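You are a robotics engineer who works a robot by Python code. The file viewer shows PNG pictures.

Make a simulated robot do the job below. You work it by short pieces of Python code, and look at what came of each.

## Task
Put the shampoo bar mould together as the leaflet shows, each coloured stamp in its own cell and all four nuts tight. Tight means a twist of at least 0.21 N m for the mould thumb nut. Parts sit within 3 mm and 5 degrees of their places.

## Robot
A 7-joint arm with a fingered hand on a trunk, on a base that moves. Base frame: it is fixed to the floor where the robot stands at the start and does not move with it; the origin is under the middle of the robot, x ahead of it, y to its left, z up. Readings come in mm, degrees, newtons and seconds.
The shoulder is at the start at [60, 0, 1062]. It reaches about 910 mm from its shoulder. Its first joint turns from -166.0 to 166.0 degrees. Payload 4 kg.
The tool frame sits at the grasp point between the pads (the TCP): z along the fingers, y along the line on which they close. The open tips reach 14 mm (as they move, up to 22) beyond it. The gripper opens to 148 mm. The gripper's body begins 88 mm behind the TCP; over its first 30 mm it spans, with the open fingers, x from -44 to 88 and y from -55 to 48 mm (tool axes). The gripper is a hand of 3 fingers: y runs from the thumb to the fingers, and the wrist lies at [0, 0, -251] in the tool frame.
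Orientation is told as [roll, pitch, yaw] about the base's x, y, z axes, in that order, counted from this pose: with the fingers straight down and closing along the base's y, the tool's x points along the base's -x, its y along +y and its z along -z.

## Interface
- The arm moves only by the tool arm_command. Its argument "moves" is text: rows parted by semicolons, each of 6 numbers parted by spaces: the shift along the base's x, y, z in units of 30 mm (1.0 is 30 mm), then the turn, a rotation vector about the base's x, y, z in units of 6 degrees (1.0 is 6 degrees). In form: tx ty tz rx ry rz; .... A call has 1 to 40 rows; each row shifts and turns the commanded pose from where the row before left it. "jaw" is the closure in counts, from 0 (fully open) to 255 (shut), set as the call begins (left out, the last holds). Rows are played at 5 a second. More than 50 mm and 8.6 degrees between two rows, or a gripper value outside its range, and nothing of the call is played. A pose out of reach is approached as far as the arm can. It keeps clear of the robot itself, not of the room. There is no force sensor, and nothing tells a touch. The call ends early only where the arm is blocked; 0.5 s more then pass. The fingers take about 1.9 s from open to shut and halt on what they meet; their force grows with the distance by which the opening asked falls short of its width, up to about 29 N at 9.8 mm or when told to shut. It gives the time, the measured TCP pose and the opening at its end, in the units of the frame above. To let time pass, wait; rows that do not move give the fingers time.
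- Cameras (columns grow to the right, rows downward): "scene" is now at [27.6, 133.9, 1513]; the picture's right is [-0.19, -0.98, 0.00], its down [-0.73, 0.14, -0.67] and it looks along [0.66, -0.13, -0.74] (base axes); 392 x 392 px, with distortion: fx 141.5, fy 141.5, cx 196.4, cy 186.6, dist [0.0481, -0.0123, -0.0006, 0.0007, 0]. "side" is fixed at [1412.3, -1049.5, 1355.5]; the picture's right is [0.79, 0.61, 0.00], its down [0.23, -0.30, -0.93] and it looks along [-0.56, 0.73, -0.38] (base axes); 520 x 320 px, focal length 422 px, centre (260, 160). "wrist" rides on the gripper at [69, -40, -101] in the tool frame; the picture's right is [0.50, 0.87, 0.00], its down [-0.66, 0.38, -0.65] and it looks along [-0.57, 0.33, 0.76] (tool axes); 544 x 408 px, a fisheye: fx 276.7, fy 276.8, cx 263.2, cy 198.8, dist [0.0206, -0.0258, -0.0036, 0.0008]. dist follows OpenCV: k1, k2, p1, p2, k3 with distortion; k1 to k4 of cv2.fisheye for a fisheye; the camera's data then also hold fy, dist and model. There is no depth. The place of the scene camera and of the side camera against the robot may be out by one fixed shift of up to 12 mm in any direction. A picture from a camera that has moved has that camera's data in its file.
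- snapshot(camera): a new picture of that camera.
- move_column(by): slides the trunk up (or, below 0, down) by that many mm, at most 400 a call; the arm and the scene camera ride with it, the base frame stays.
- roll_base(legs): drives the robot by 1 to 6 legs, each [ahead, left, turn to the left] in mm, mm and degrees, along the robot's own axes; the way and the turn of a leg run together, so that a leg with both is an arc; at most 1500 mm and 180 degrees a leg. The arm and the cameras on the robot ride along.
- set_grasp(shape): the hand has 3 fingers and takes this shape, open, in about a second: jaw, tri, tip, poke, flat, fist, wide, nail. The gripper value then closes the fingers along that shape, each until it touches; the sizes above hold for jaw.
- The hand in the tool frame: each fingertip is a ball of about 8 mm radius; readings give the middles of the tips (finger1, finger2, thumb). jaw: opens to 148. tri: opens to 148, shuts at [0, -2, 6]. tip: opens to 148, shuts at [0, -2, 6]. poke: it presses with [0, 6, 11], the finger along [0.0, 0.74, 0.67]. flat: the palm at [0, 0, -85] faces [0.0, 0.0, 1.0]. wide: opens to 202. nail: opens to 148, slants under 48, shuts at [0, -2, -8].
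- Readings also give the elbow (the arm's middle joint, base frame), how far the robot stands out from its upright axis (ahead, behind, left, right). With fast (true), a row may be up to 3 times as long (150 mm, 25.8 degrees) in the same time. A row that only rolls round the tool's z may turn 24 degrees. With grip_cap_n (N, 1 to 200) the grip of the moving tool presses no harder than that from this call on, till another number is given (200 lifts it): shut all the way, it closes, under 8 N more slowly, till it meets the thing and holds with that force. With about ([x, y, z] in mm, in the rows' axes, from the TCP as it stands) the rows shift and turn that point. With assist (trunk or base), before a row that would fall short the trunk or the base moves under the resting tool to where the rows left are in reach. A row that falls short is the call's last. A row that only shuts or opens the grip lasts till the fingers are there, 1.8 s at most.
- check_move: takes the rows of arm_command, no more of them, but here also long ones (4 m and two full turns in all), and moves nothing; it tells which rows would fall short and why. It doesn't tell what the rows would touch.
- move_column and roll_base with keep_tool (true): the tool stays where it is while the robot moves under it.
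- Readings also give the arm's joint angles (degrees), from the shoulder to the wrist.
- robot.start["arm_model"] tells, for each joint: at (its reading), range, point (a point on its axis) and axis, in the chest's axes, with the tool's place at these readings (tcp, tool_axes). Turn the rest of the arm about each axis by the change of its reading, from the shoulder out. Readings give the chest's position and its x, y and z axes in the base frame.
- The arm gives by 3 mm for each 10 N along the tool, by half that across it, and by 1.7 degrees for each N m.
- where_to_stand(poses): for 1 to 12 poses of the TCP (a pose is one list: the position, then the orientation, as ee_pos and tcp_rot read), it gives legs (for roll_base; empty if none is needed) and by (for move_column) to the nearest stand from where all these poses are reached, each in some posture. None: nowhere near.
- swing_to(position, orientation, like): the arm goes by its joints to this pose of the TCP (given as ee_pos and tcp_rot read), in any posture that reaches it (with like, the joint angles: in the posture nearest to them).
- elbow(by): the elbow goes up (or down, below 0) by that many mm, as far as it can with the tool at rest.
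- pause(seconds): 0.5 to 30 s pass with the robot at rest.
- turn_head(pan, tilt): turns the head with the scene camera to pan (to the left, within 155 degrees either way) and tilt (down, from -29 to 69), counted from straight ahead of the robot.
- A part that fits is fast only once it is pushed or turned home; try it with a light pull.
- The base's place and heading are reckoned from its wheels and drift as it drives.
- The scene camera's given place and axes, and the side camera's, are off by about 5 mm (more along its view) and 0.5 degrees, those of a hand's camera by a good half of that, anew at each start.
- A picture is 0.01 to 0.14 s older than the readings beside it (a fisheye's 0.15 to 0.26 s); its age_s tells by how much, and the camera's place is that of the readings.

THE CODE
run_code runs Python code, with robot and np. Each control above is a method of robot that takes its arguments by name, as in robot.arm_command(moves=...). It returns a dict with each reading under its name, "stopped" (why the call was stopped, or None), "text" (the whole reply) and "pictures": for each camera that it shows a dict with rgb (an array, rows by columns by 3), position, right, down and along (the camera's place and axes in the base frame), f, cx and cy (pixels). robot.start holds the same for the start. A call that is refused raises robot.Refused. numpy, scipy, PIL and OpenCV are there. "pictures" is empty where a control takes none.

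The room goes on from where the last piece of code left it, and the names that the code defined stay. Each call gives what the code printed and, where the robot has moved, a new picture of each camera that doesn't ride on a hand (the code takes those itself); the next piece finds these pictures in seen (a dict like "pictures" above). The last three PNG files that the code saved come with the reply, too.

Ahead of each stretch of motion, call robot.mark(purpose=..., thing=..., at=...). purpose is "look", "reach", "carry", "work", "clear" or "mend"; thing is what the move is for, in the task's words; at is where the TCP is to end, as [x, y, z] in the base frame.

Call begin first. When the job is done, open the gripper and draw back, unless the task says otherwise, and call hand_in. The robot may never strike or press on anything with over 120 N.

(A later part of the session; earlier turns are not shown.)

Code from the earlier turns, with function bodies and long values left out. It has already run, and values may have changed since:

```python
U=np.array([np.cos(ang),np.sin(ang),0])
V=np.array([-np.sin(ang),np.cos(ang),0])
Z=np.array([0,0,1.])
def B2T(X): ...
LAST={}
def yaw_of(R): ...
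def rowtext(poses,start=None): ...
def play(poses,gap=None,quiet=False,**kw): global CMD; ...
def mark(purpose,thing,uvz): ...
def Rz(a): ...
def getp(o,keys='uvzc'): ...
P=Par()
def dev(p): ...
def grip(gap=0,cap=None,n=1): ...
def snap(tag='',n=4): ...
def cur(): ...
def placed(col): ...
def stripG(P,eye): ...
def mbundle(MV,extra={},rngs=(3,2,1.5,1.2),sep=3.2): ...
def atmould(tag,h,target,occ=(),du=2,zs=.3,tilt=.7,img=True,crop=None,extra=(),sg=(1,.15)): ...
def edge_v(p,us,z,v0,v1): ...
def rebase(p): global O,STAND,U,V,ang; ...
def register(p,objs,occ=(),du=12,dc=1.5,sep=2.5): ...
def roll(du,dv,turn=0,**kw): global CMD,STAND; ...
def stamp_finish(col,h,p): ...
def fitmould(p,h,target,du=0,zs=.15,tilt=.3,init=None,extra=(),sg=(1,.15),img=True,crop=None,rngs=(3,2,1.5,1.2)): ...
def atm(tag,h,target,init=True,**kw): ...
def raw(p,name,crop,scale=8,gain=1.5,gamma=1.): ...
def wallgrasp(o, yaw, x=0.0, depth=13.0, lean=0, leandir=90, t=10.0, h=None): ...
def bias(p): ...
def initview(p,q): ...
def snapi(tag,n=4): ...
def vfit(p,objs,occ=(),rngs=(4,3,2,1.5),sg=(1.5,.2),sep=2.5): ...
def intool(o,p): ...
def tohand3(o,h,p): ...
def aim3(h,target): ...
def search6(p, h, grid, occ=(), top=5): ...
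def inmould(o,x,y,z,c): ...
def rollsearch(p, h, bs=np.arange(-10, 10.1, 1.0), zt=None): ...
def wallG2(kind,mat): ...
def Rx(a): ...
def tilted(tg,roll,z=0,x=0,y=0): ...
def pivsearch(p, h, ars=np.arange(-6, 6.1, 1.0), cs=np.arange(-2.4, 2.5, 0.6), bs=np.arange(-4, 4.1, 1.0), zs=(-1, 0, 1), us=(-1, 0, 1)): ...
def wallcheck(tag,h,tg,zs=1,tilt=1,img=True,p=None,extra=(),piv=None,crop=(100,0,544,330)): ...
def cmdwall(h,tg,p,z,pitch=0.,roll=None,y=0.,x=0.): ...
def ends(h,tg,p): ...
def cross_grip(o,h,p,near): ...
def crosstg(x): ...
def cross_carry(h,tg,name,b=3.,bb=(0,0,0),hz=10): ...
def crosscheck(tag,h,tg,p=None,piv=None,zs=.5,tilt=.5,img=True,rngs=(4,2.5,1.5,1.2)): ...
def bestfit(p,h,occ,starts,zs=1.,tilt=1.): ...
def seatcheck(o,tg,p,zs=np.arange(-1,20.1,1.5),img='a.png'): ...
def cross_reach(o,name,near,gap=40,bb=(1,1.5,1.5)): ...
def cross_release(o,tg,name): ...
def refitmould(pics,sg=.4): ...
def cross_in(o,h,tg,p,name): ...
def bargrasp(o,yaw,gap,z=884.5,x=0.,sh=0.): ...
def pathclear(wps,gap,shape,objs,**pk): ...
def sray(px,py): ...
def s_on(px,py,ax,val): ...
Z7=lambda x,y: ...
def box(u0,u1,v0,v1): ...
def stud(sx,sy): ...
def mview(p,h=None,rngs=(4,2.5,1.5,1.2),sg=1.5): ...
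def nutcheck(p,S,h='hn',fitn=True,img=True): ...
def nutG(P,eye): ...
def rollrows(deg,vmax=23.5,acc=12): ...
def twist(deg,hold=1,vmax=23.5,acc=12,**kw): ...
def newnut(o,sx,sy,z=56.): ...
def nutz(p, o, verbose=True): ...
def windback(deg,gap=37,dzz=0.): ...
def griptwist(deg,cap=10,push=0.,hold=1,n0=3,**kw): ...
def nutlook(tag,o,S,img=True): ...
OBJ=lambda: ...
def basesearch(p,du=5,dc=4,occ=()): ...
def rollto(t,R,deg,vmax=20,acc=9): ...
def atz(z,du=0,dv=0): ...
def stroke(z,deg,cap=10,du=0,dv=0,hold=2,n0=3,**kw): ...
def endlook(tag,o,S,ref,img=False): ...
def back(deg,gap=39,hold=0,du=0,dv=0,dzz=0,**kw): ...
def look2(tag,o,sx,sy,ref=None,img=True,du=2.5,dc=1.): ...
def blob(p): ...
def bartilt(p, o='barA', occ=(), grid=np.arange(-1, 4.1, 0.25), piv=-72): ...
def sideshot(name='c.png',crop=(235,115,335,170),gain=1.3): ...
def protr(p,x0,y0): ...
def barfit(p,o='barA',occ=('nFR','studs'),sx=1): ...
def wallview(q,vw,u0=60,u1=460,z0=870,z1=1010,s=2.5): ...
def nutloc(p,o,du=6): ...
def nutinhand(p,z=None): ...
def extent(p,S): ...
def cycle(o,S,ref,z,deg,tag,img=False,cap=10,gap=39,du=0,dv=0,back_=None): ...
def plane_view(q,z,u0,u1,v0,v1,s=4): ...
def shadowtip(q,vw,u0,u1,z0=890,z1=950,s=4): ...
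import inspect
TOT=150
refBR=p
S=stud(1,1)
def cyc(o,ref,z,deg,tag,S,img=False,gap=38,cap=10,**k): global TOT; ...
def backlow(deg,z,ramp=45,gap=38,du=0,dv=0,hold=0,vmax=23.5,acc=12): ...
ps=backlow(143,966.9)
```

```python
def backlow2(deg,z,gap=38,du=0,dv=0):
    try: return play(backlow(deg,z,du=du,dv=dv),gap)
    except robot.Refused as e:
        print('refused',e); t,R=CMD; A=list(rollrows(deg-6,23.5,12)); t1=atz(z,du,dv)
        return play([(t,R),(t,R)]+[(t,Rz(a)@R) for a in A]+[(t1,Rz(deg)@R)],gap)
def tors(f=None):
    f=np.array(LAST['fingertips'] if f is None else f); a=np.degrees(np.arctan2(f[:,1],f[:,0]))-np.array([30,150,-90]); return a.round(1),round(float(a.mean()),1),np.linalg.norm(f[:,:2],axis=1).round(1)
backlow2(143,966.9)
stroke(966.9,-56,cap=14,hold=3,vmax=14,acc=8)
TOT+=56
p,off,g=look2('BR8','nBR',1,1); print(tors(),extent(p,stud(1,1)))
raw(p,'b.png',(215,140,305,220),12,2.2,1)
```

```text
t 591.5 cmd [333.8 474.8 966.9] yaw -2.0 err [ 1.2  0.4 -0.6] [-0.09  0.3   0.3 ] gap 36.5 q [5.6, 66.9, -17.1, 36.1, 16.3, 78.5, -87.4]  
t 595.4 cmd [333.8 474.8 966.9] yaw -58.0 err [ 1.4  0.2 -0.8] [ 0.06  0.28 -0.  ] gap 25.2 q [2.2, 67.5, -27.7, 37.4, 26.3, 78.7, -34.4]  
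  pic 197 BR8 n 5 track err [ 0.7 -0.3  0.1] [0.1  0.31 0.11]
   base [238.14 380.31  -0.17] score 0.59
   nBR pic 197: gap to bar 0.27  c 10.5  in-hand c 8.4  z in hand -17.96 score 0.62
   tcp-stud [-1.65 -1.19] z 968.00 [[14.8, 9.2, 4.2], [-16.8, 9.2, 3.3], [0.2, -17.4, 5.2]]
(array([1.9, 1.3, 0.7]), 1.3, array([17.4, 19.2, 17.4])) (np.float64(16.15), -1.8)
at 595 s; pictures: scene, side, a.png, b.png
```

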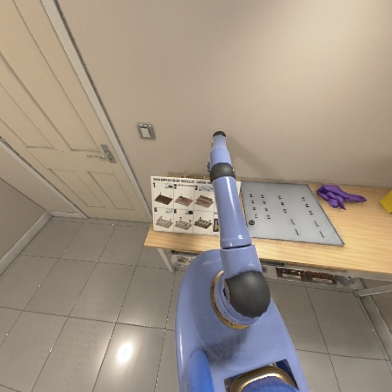

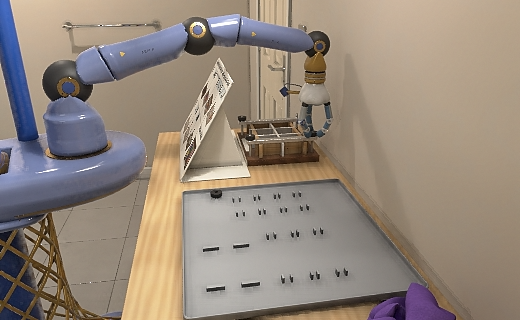

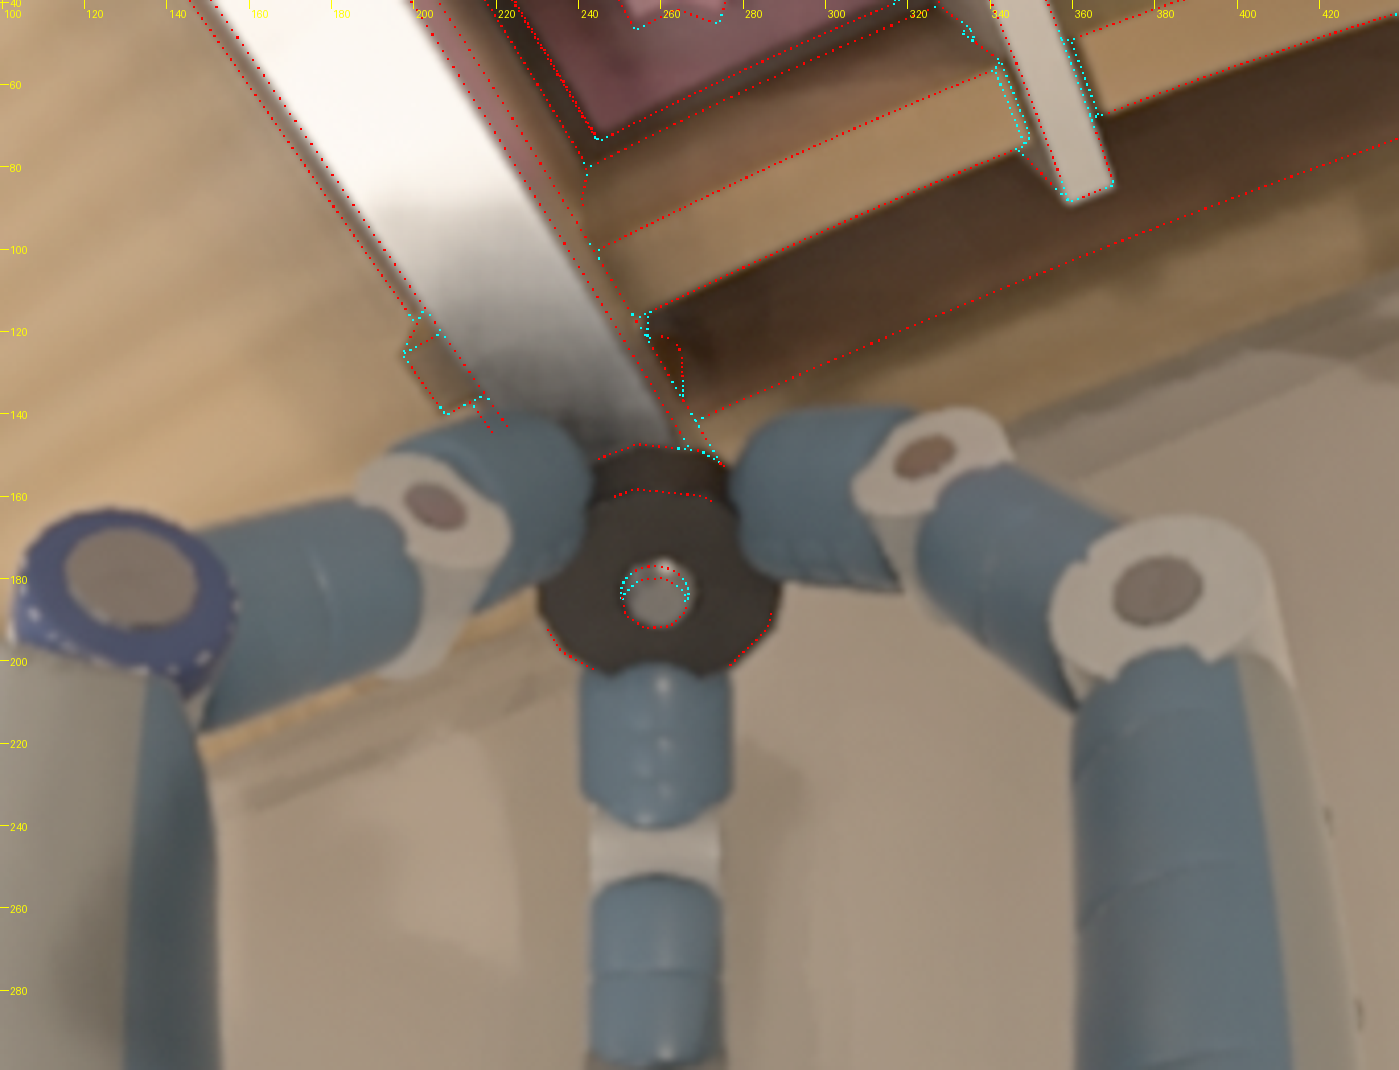

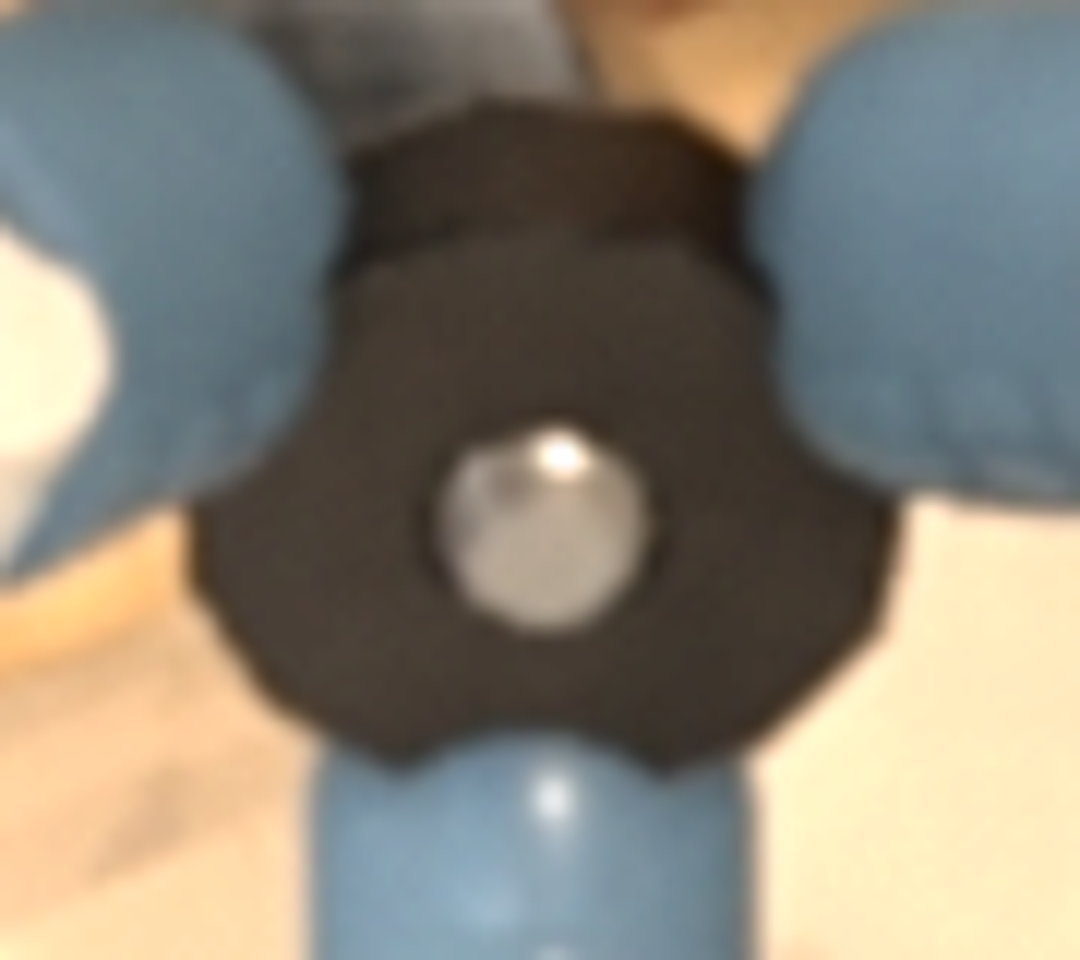

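```python
backlow2(56,966.0,du=.7,dv=.7)
stroke(966.0,-56,cap=14,hold=3,vmax=14,acc=8)
TOT+=56
p,off,g=look2('BR9','nBR',1,1); print(tors(),extent(p,stud(1,1)))
raw(p,'b.png',(215,140,305,220),12,2.2,1)
```

```text
t 598.0 cmd [334.5 475.5 966. ] yaw -2.0 err [0.2 0.8 1.2] [-0.19  0.21  0.1 ] gap 36.3 q [5.4, 67.7, -18.6, 35.0, 17.7, 79.2, -87.5]  
t 601.0 cmd [334.5 475.5 966. ] yaw -58.0 err [ 1.9 -1.2  0.8] [0.  0.  0.2] gap 19.8 q [3.3, 67.7, -25.0, 36.4, 23.4, 78.9, -33.4]  
  pic 198 BR9 n 5 track err [ 2.1 -1.   0.1] [-0.01 -0.01  0.11]
   base [237.94 380.17  -0.01] score 0.59
   nBR pic 198: gap to bar 0.28  c 22.6  in-hand c -9.6  z in hand -17.80 score 0.60
   tcp-stud [ 0.96 -1.25] z 967.85 [[16.5, 8.6, 3.8], [-13.6, 8.9, 5.2], [-0.4, -14.8, 5.1]]
(array([-2.5, -3.2, -1.5]), -2.4, array([18.6, 16.3, 14.8])) (np.float64(16.02), -0.7)
at 601 s; pictures: scene, side, a.png, b.png
```

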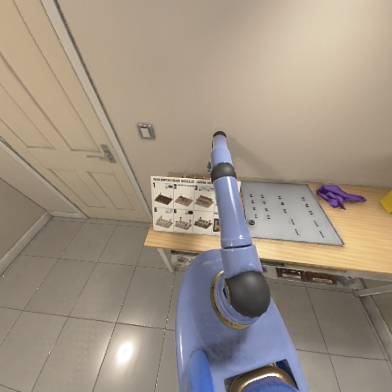

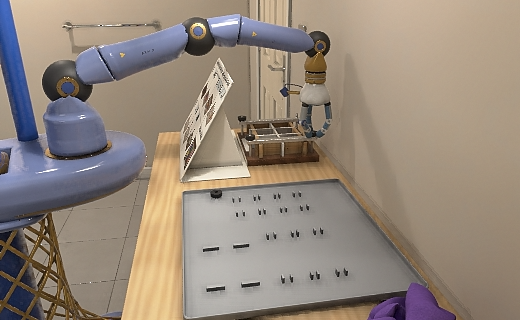

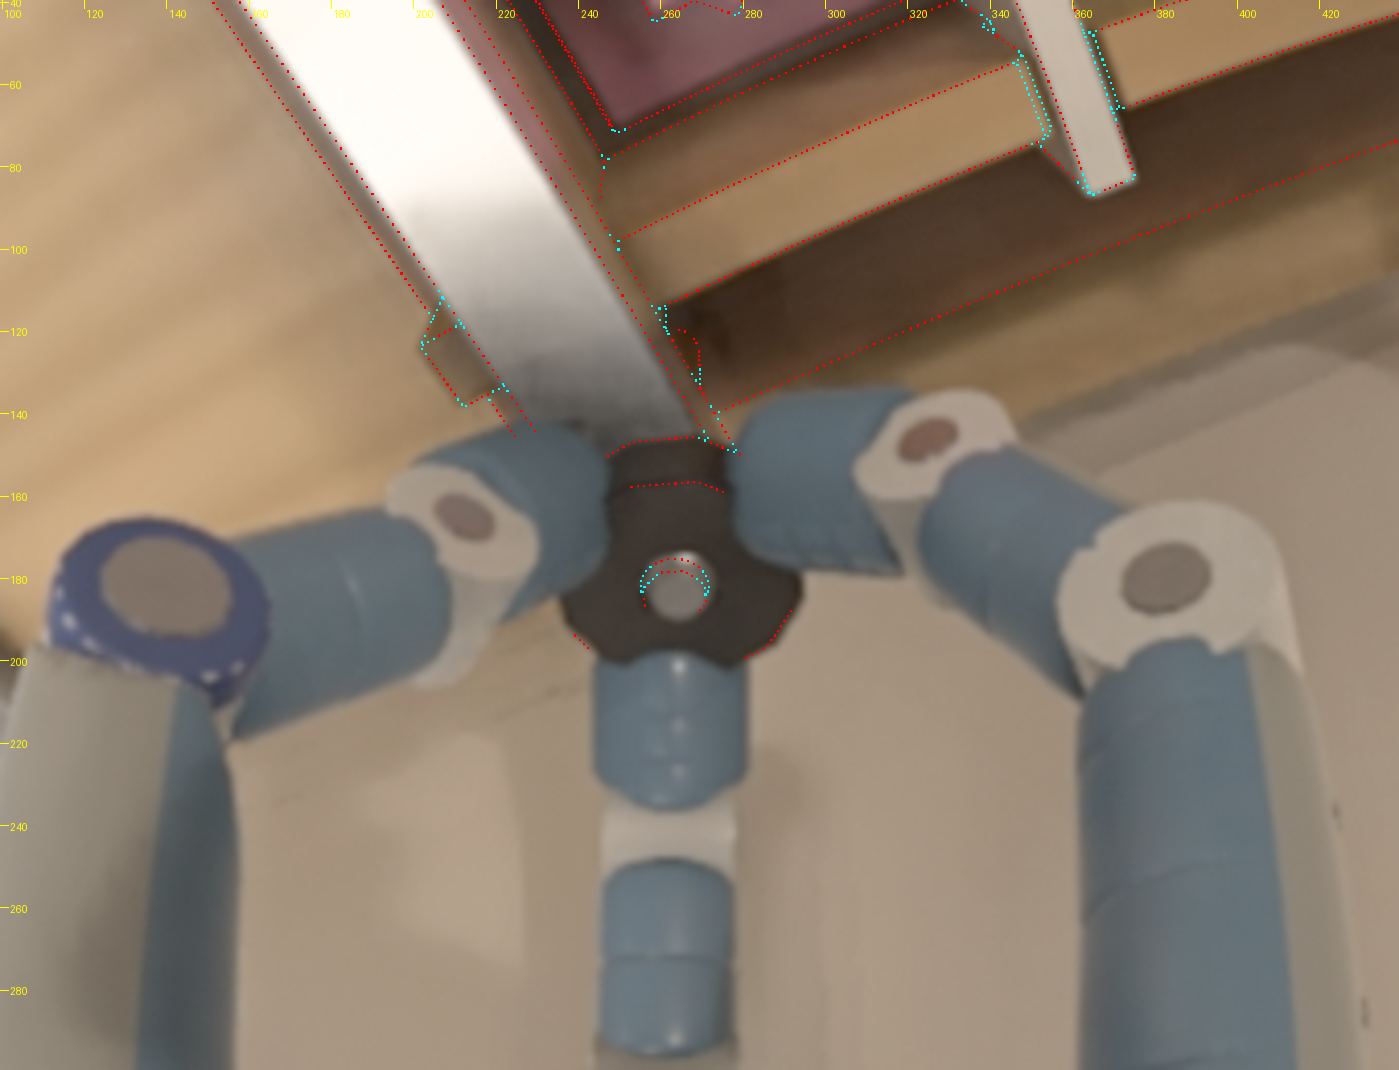

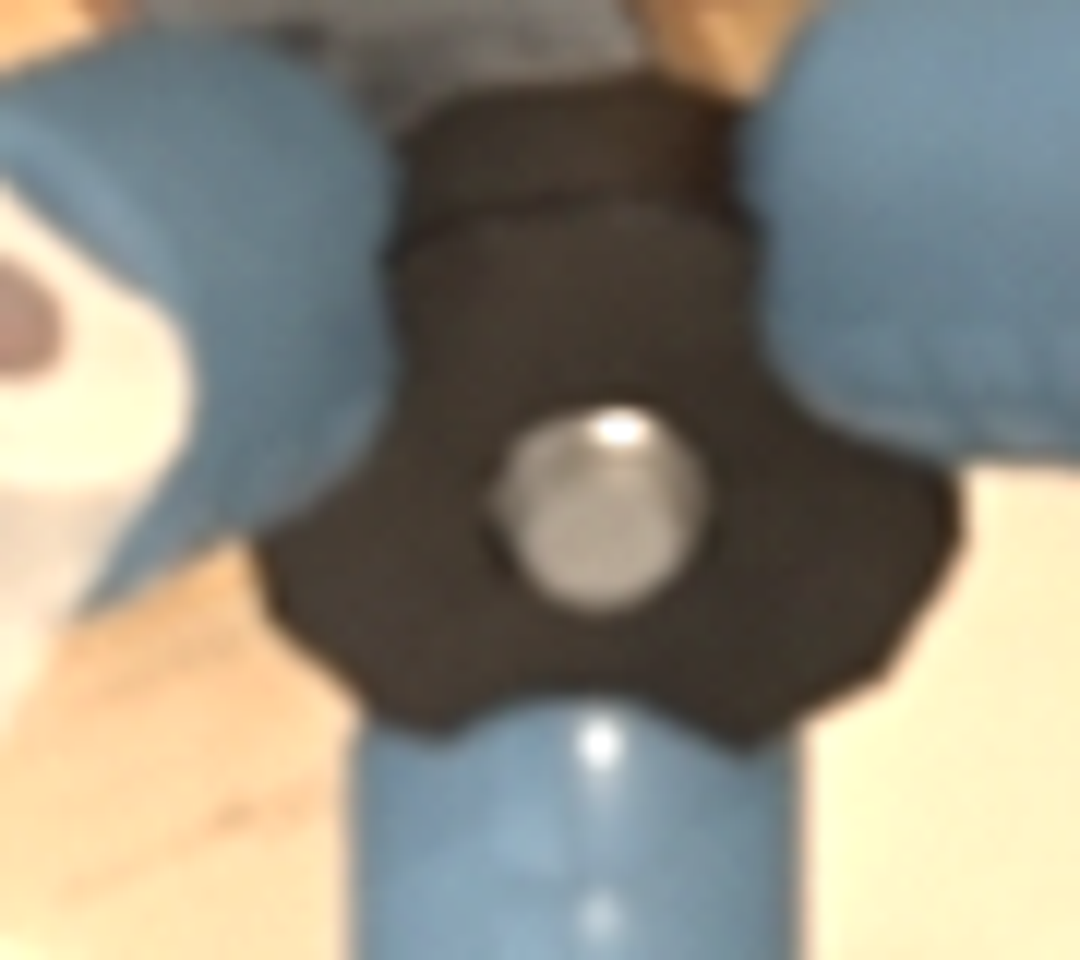

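```python
t,R=CMD
ps=[(t,R),(t,R),(t,R)]+[(atz(966-2*a/53,-.3*a/53,0),Rz(a)@R) for a in rollrows(53,20,12)]
play(ps+[ps[-1]]*2,38)
p,off,g=look2('BR10o','nBR',1,1); print(tors(),extent(p,stud(1,1)))
raw(p,'b.png',(215,140,305,220),12,2.2,1)
```

```text
t 604.5 cmd [334.2 475.5 964. ] yaw -5.0 err [-0.1 -1.9 -1.8] [-0.1   0.01 -0.1 ] gap 38.0 q [4.8, 67.4, -19.6, 36.2, 18.6, 78.3, -84.6]  
  pic 199 BR10o n 5 track err [ 0.1 -1.6 -0.3] [-0.1   0.09 -0.1 ]
   base [236.93 378.84  -0.05] score 0.60
   nBR pic 199: gap to bar 2.13  c 26.9  in-hand c 1.9  z in hand -13.78 score 0.60
   tcp-stud [-0.45 -0.5 ] z 965.68 [[23.4, 13.7, 6.1], [-23.0, 12.4, 6.6], [0.3, -25.9, 6.2]]
(array([0.3, 1.7, 0.7]), 0.9, array([27.1, 26.1, 25.9])) (np.float64(15.45), -0.3)
at 605 s; pictures: scene, side, a.png, b.png
```

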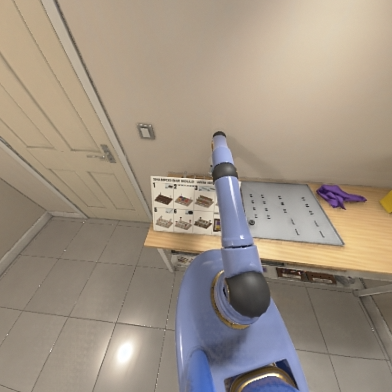

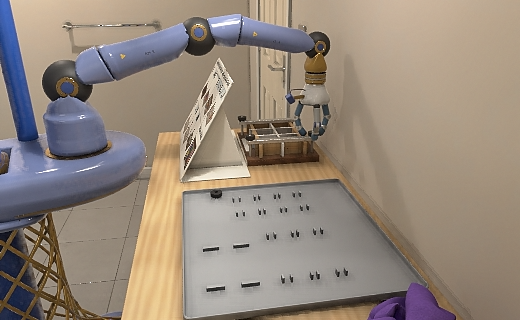

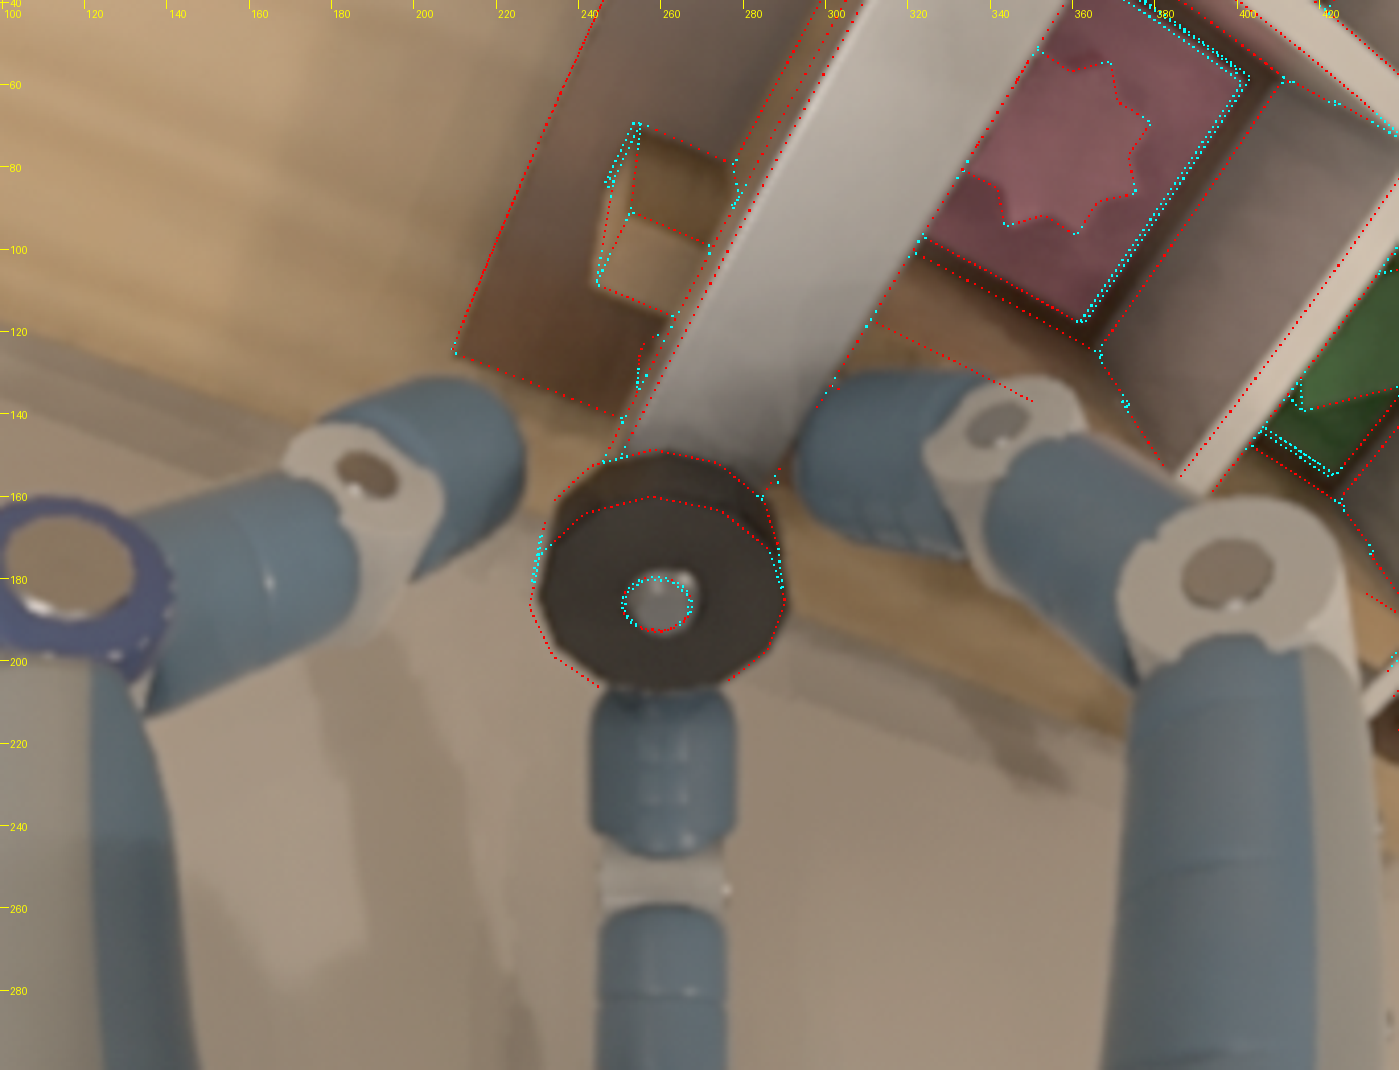

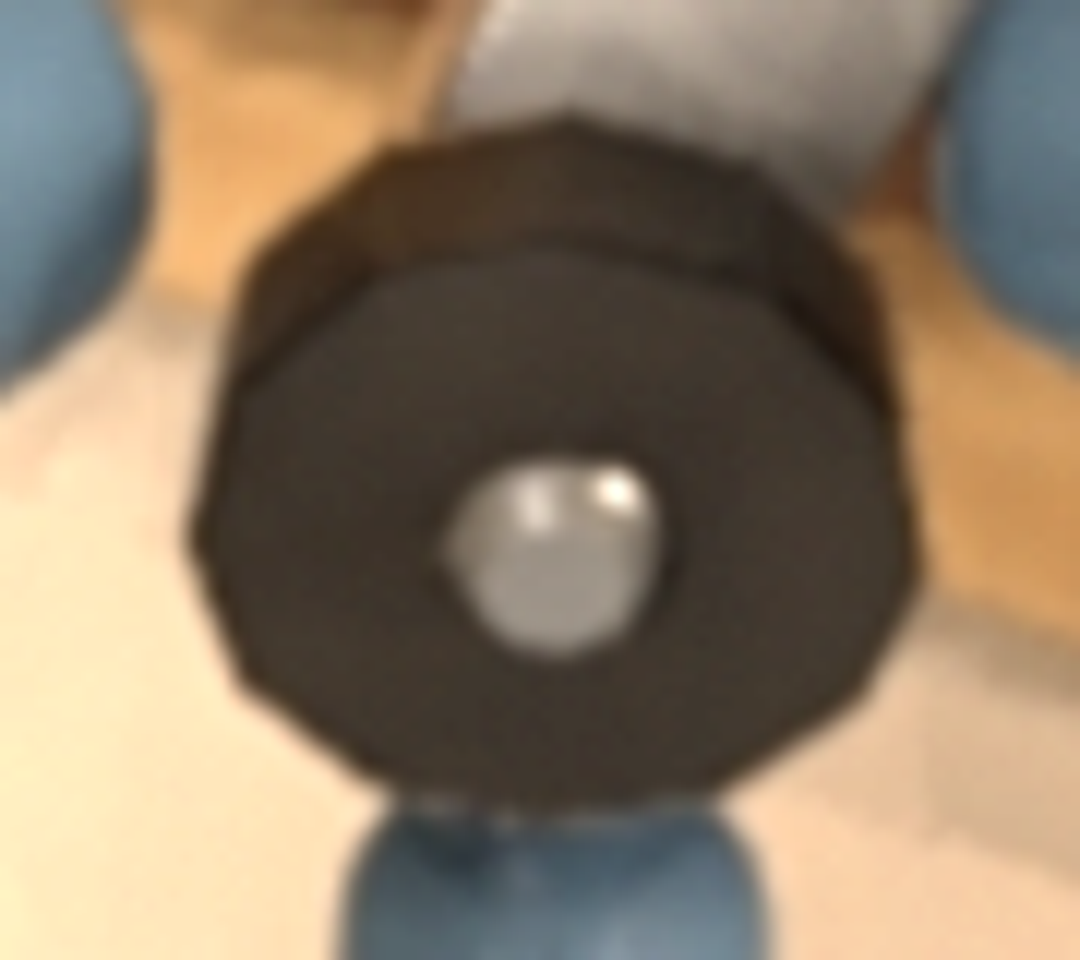

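```python
grip(0,14,n=3)
p0=snap('BR10g'); print(tors()); raw(p0,'c.png',(215,140,305,220),12,2.2,1)
twist(-30,hold=3,vmax=10,acc=6)
p,off,g=look2('BR10','nBR',1,1); print(tors(),extent(p,stud(1,1)))
raw(p,'b.png',(215,140,305,220),12,2.2,1)
```

```text
t 606.0 cmd [334.2 475.5 964. ] yaw -5.0 err [-0.1 -0.1  1.7] [-0.01 -0.1  -0.1 ] gap 16.8 q [4.8, 67.4, -19.7, 36.0, 18.5, 78.5, -84.6]  
   tips [[15.9, 9.1, 5.2], [-14.8, 8.7, 6.8], [0.2, -16.2, 6.6]]
  pic 200 BR10g n 3 track err [ 0.8 -0.5  1.7] [ 0.01 -0.03 -0.08]
(array([-0.2, -0.4,  0.7]), 0.0, array([18.3, 17.2, 16.2]))
t 608.4 cmd [334.2 475.5 964. ] yaw -35.0 err [ 2.  -0.4  1. ] [-0.22  0.03  0.  ] gap 16.9 q [4.0, 68.0, -23.0, 35.6, 21.7, 79.0, -55.5]  
  pic 201 BR10 n 5 track err [ 2.  -0.3  0.9] [-0.15  0.06 -0.09]
   base [237.25 379.37   0.14] score 0.59
   nBR pic 201: gap to bar 0.17  c 21.4  in-hand c -3.6  z in hand -15.38 score 0.63
   tcp-stud [ 1.45 -0.02] z 965.32 [[17.4, 7.6, 5.2], [-11.1, 11.4, 6.8], [0.5, -14.9, 6.1]]
(array([ -6.4, -15.8,   1.9]), -6.7, array([19. , 15.9, 14.9])) (np.float64(14.83), 0.1)
at 608 s; pictures: scene, side, c.png, a.png, b.png
```

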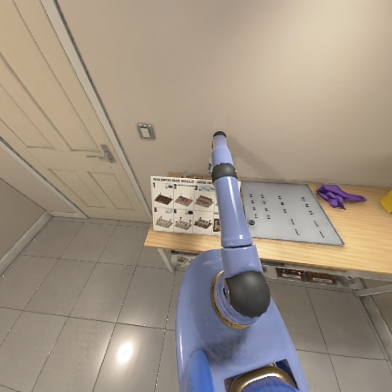

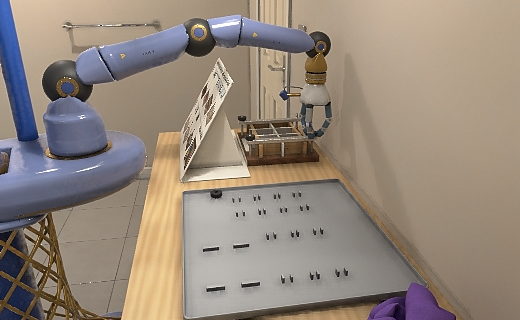

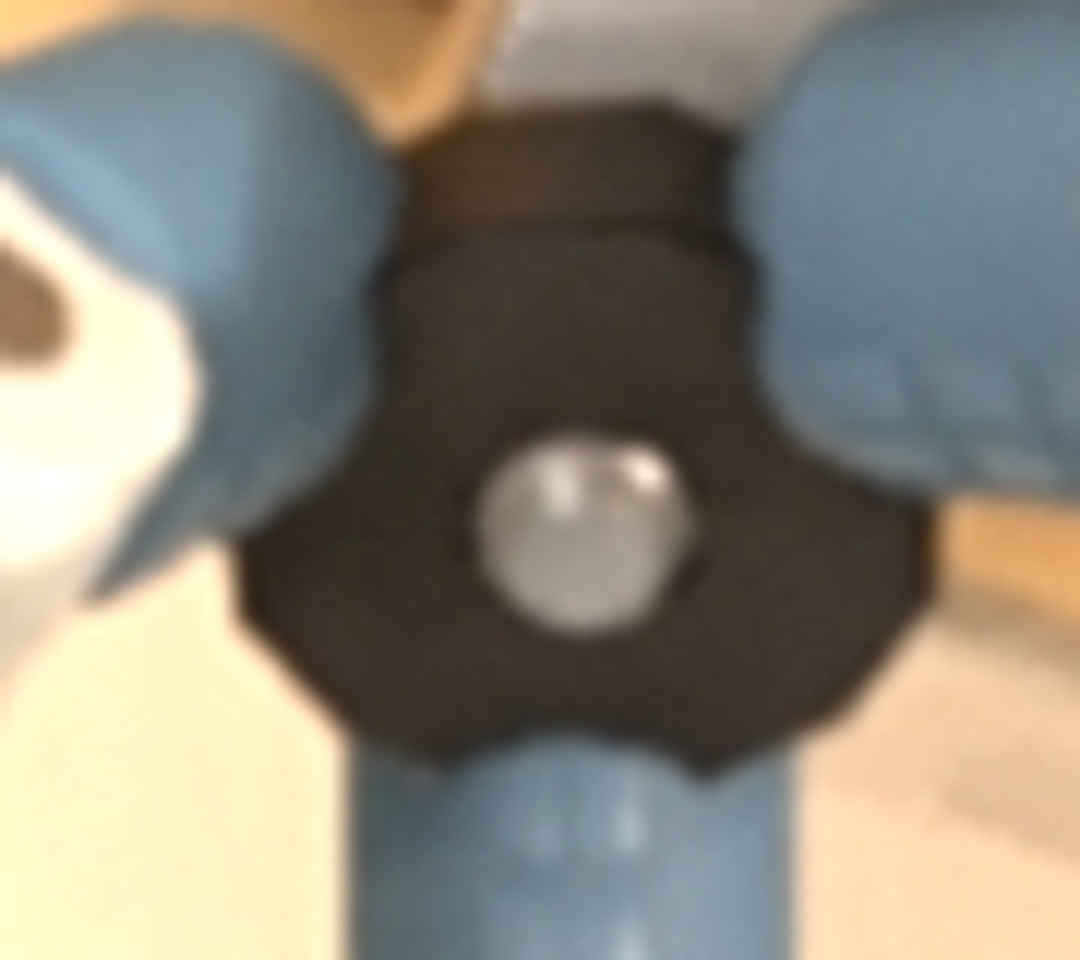

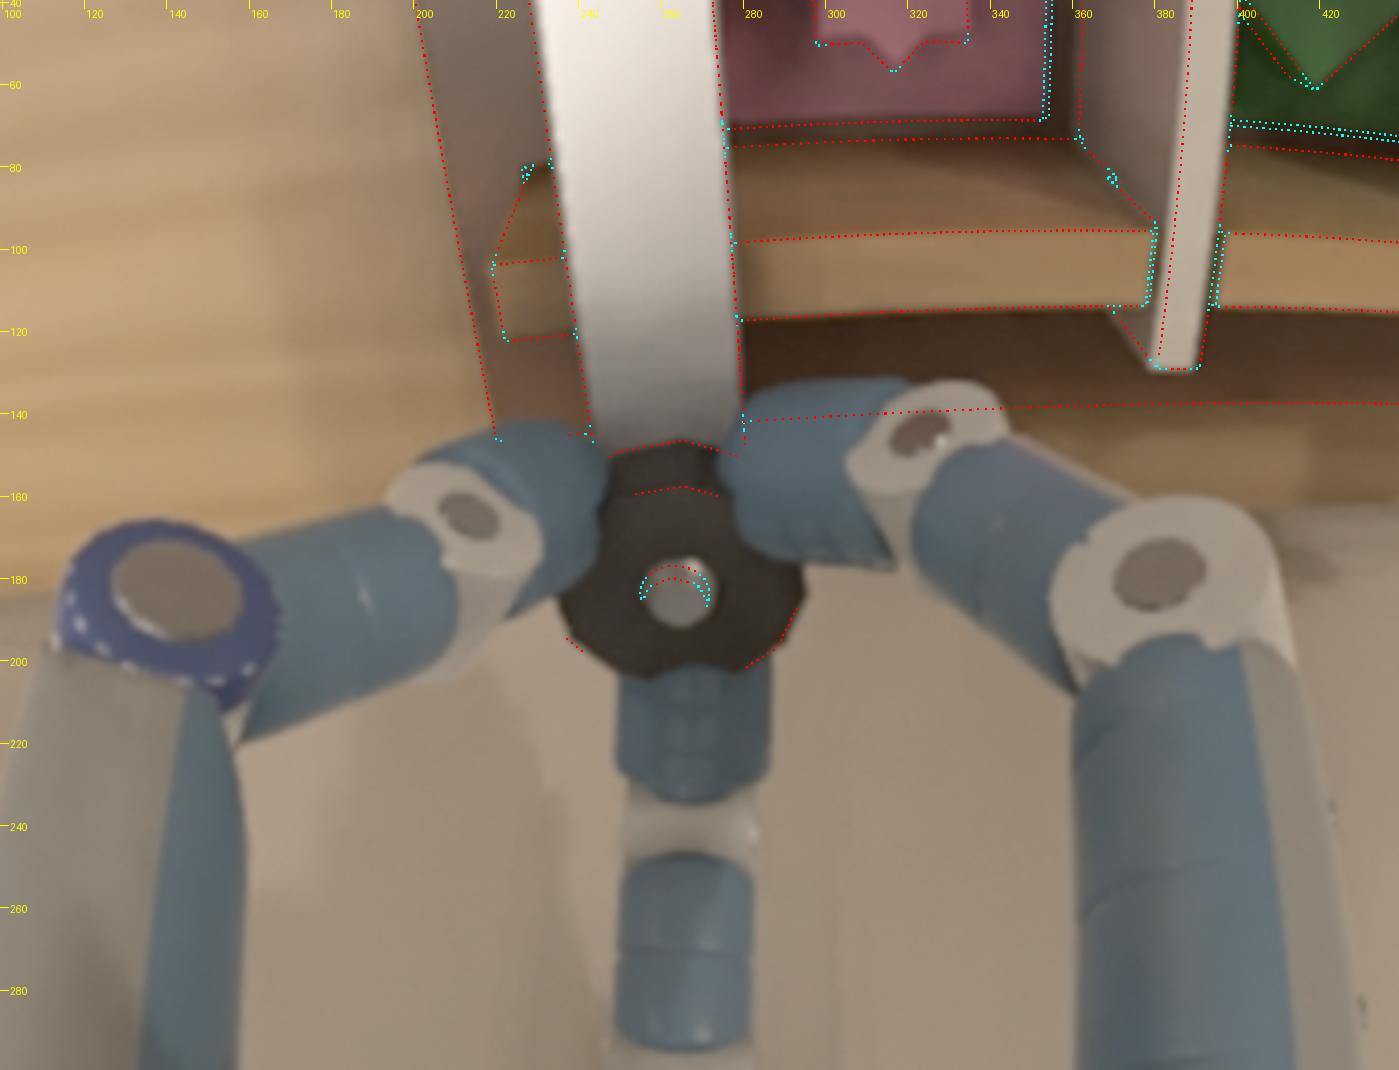

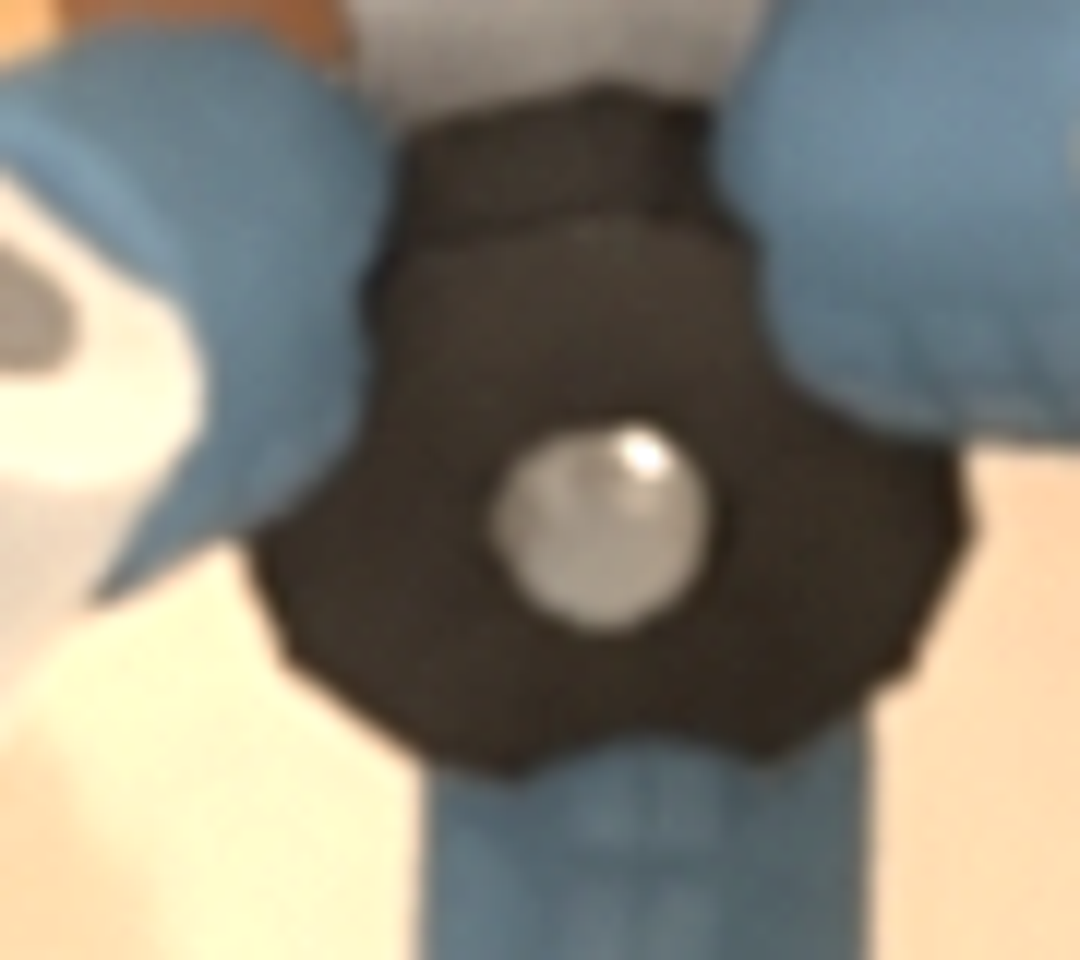

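```python
def circ(f=None):
    f=np.array(LAST['fingertips'] if f is None else f)[:,:2]; A=2*(f[1:]-f[0]); b=(f[1:]**2).sum(1)-(f[0]**2).sum(); c=np.linalg.solve(A,b); d=f-c
    a=np.degrees(np.arctan2(d[:,1],d[:,0]))-np.array([30,150,-90]); e=np.radians([30,150,-90]); lat=-f[:,0]*np.sin(e)+f[:,1]*np.cos(e)
    return 'centre %s r %.1f turn %s lateral %s'%(c.round(1),np.linalg.norm(d[0]),a.round(1),lat.round(1))
def tw(deg,du=0,dv=0,dzz=0,step=8.,hold=3,**kw):
    t,R=CMD; A=rollrows(deg,step,5); ps=[(t+(du*U+dv*V+dzz*Z)*a/deg,Rz(a)@R) for a in A]
    return play(ps+[ps[-1]]*hold,**kw)
tw(-23,1.5,.3)
p,off,g=look2('BR11','nBR',1,1); print(circ(),extent(p,stud(1,1)))
raw(p,'b.png',(215,140,305,220),12,2.2,1)
```

```text
t 610.3 cmd [335.7 475.8 964. ] yaw -58.0 err [ 3.2 -2.2  0.8] [-0.35  0.37 -0.2 ] gap 15.7 q [3.6, 68.1, -25.3, 36.0, 24.2, 79.3, -33.5]  
  pic 202 BR11 n 3 track err [ 2.4 -1.8  0.5] [-0.33  0.35 -0.21]
   base [234.94 383.03   1.23] score 0.51
   nBR pic 202: gap to bar 0.78  c 5.6  in-hand c 3.7  z in hand -15.61 score 0.64
   tcp-stud [ 7.54 -6.79] z 966.16 [[20.3, 6.8, 6.1], [-8.3, -3.8, 0.9], [0.2, -9.0, 3.6]]
centre [4.  6.8] r 16.3 turn [ -30.  -289.3  -13.6] lateral [-4.3  7.4  0.2] (np.float64(16.91), -2.4)
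at 611 s; pictures: scene, side, a.png, b.png
```

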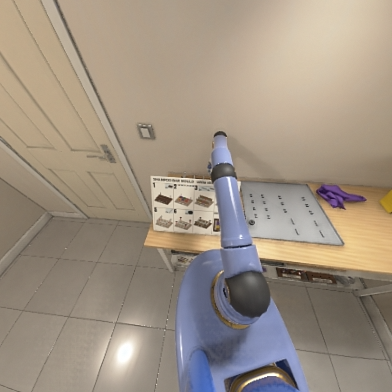

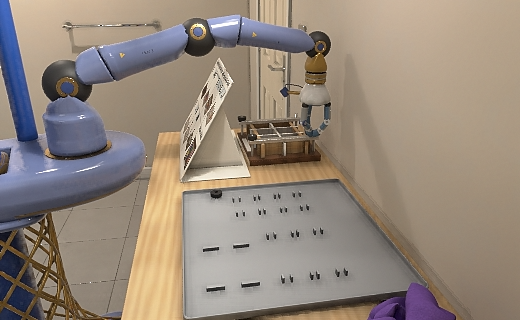

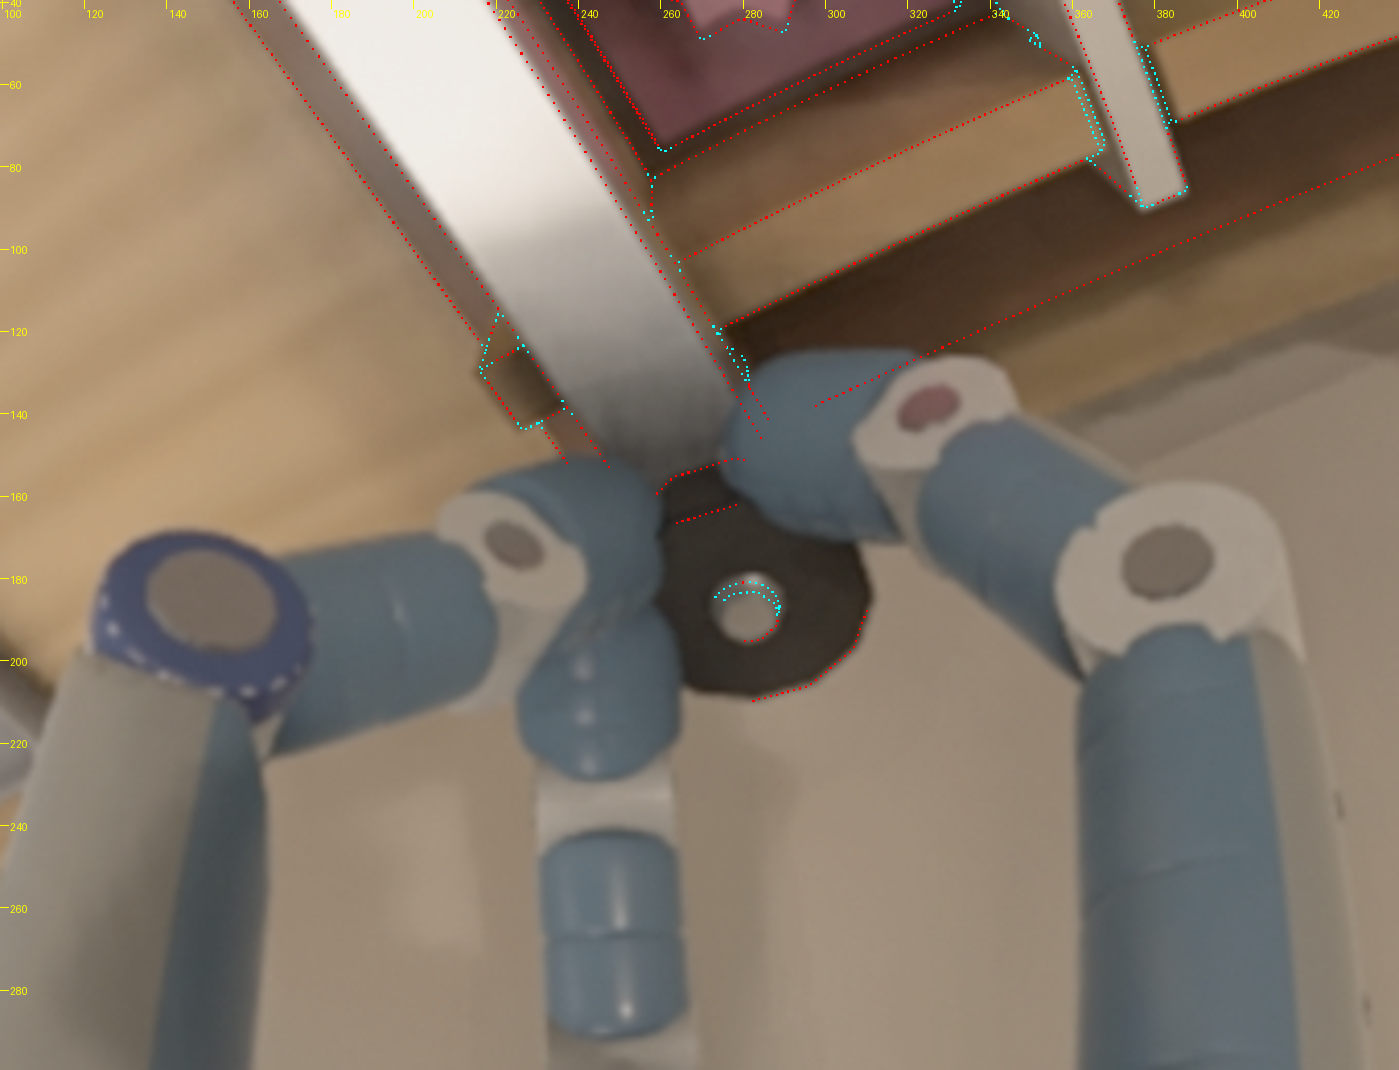

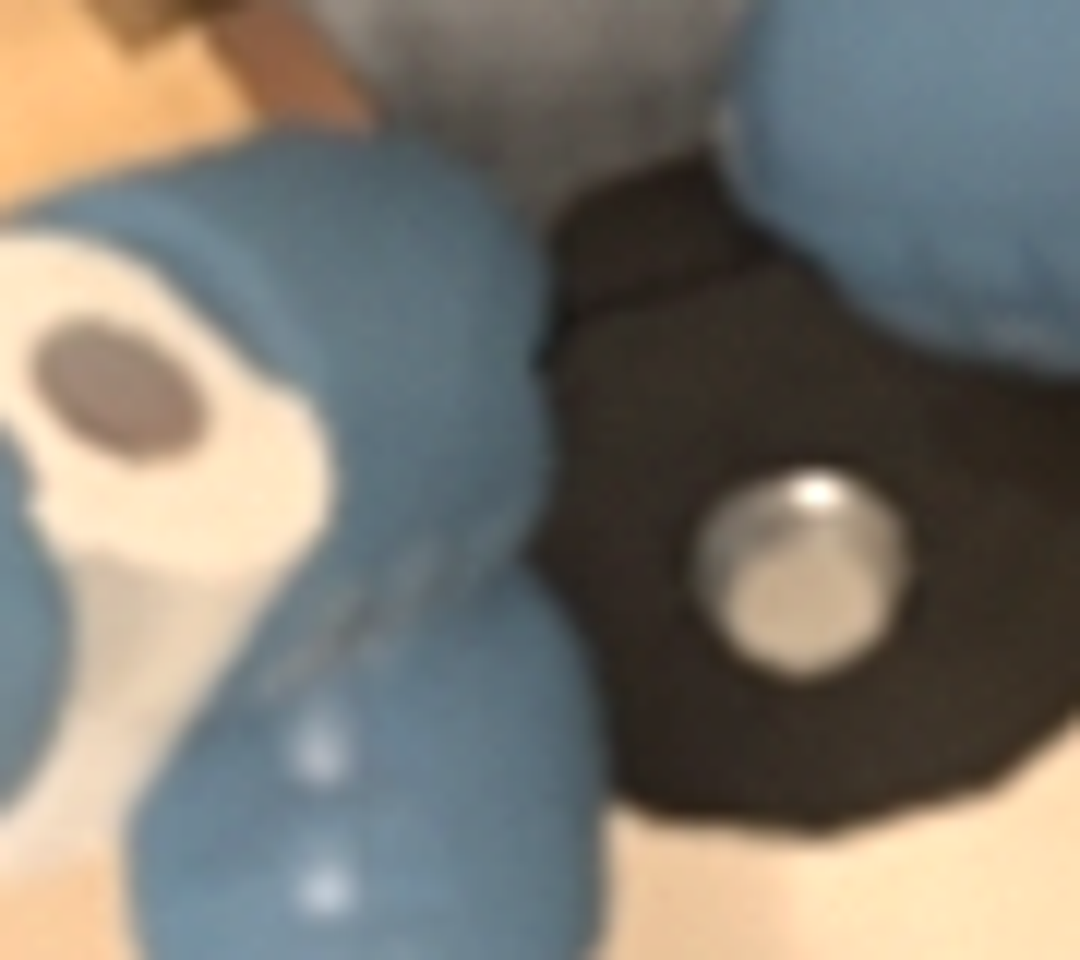

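```python
pA=p
mark('mend','thumb nut 3 (back right): release slipped grip',cur()[:3])
grip(42,n=4)
p,off,g=look2('BR11o','nBR',1,1,du=5,dc=2); print(circ(),extent(p,stud(1,1)),stud(1,1))
raw(p,'b.png',(235,140,325,220),12,2.2,1)
print(getp('v202','uvzabc').round(2),getp('v%d'%p['id'],'uvzabc').round(2))
```

```text
t 612.7 cmd [335.7 475.8 964. ] yaw -58.0 err [ 1.  -0.1 -0.7] [-0.02  0.22  0.1 ] gap 42.5 q [3.4, 68.3, -25.4, 35.8, 24.1, 79.1, -33.5]  
   tips [[24.7, 14.6, 6.1], [-25.7, 14.9, 5.7], [0.1, -27.6, 6.2]]
  pic 203 BR11o n 5 track err [ 1.8  0.1 -0.4] [-0.07  0.16  0.09]
   base [235.58 383.01   1.73] score 0.55
   nBR pic 203: gap to bar -0.09  c 6.4  in-hand c 4.3  z in hand -14.35 score 0.67
   tcp-stud [ 7.12 -5.72] z 964.03 [[24.7, 14.6, 6.1], [-25.7, 14.9, 5.7], [0.1, -27.6, 6.2]]
centre [-0.6  1.1] r 28.7 turn [-1.8  1.2  1.4] lateral [ 0.3 -0.1  0.1] (np.float64(16.33), -1.7) [331.65 480.74 899.52]
[ 1.3  -0.9   1.64 -0.    0.17  0.05] [ 1.3  -0.9   0.46  0.11  0.08  0.05]
at 613 s; pictures: scene, side, a.png, b.png
```

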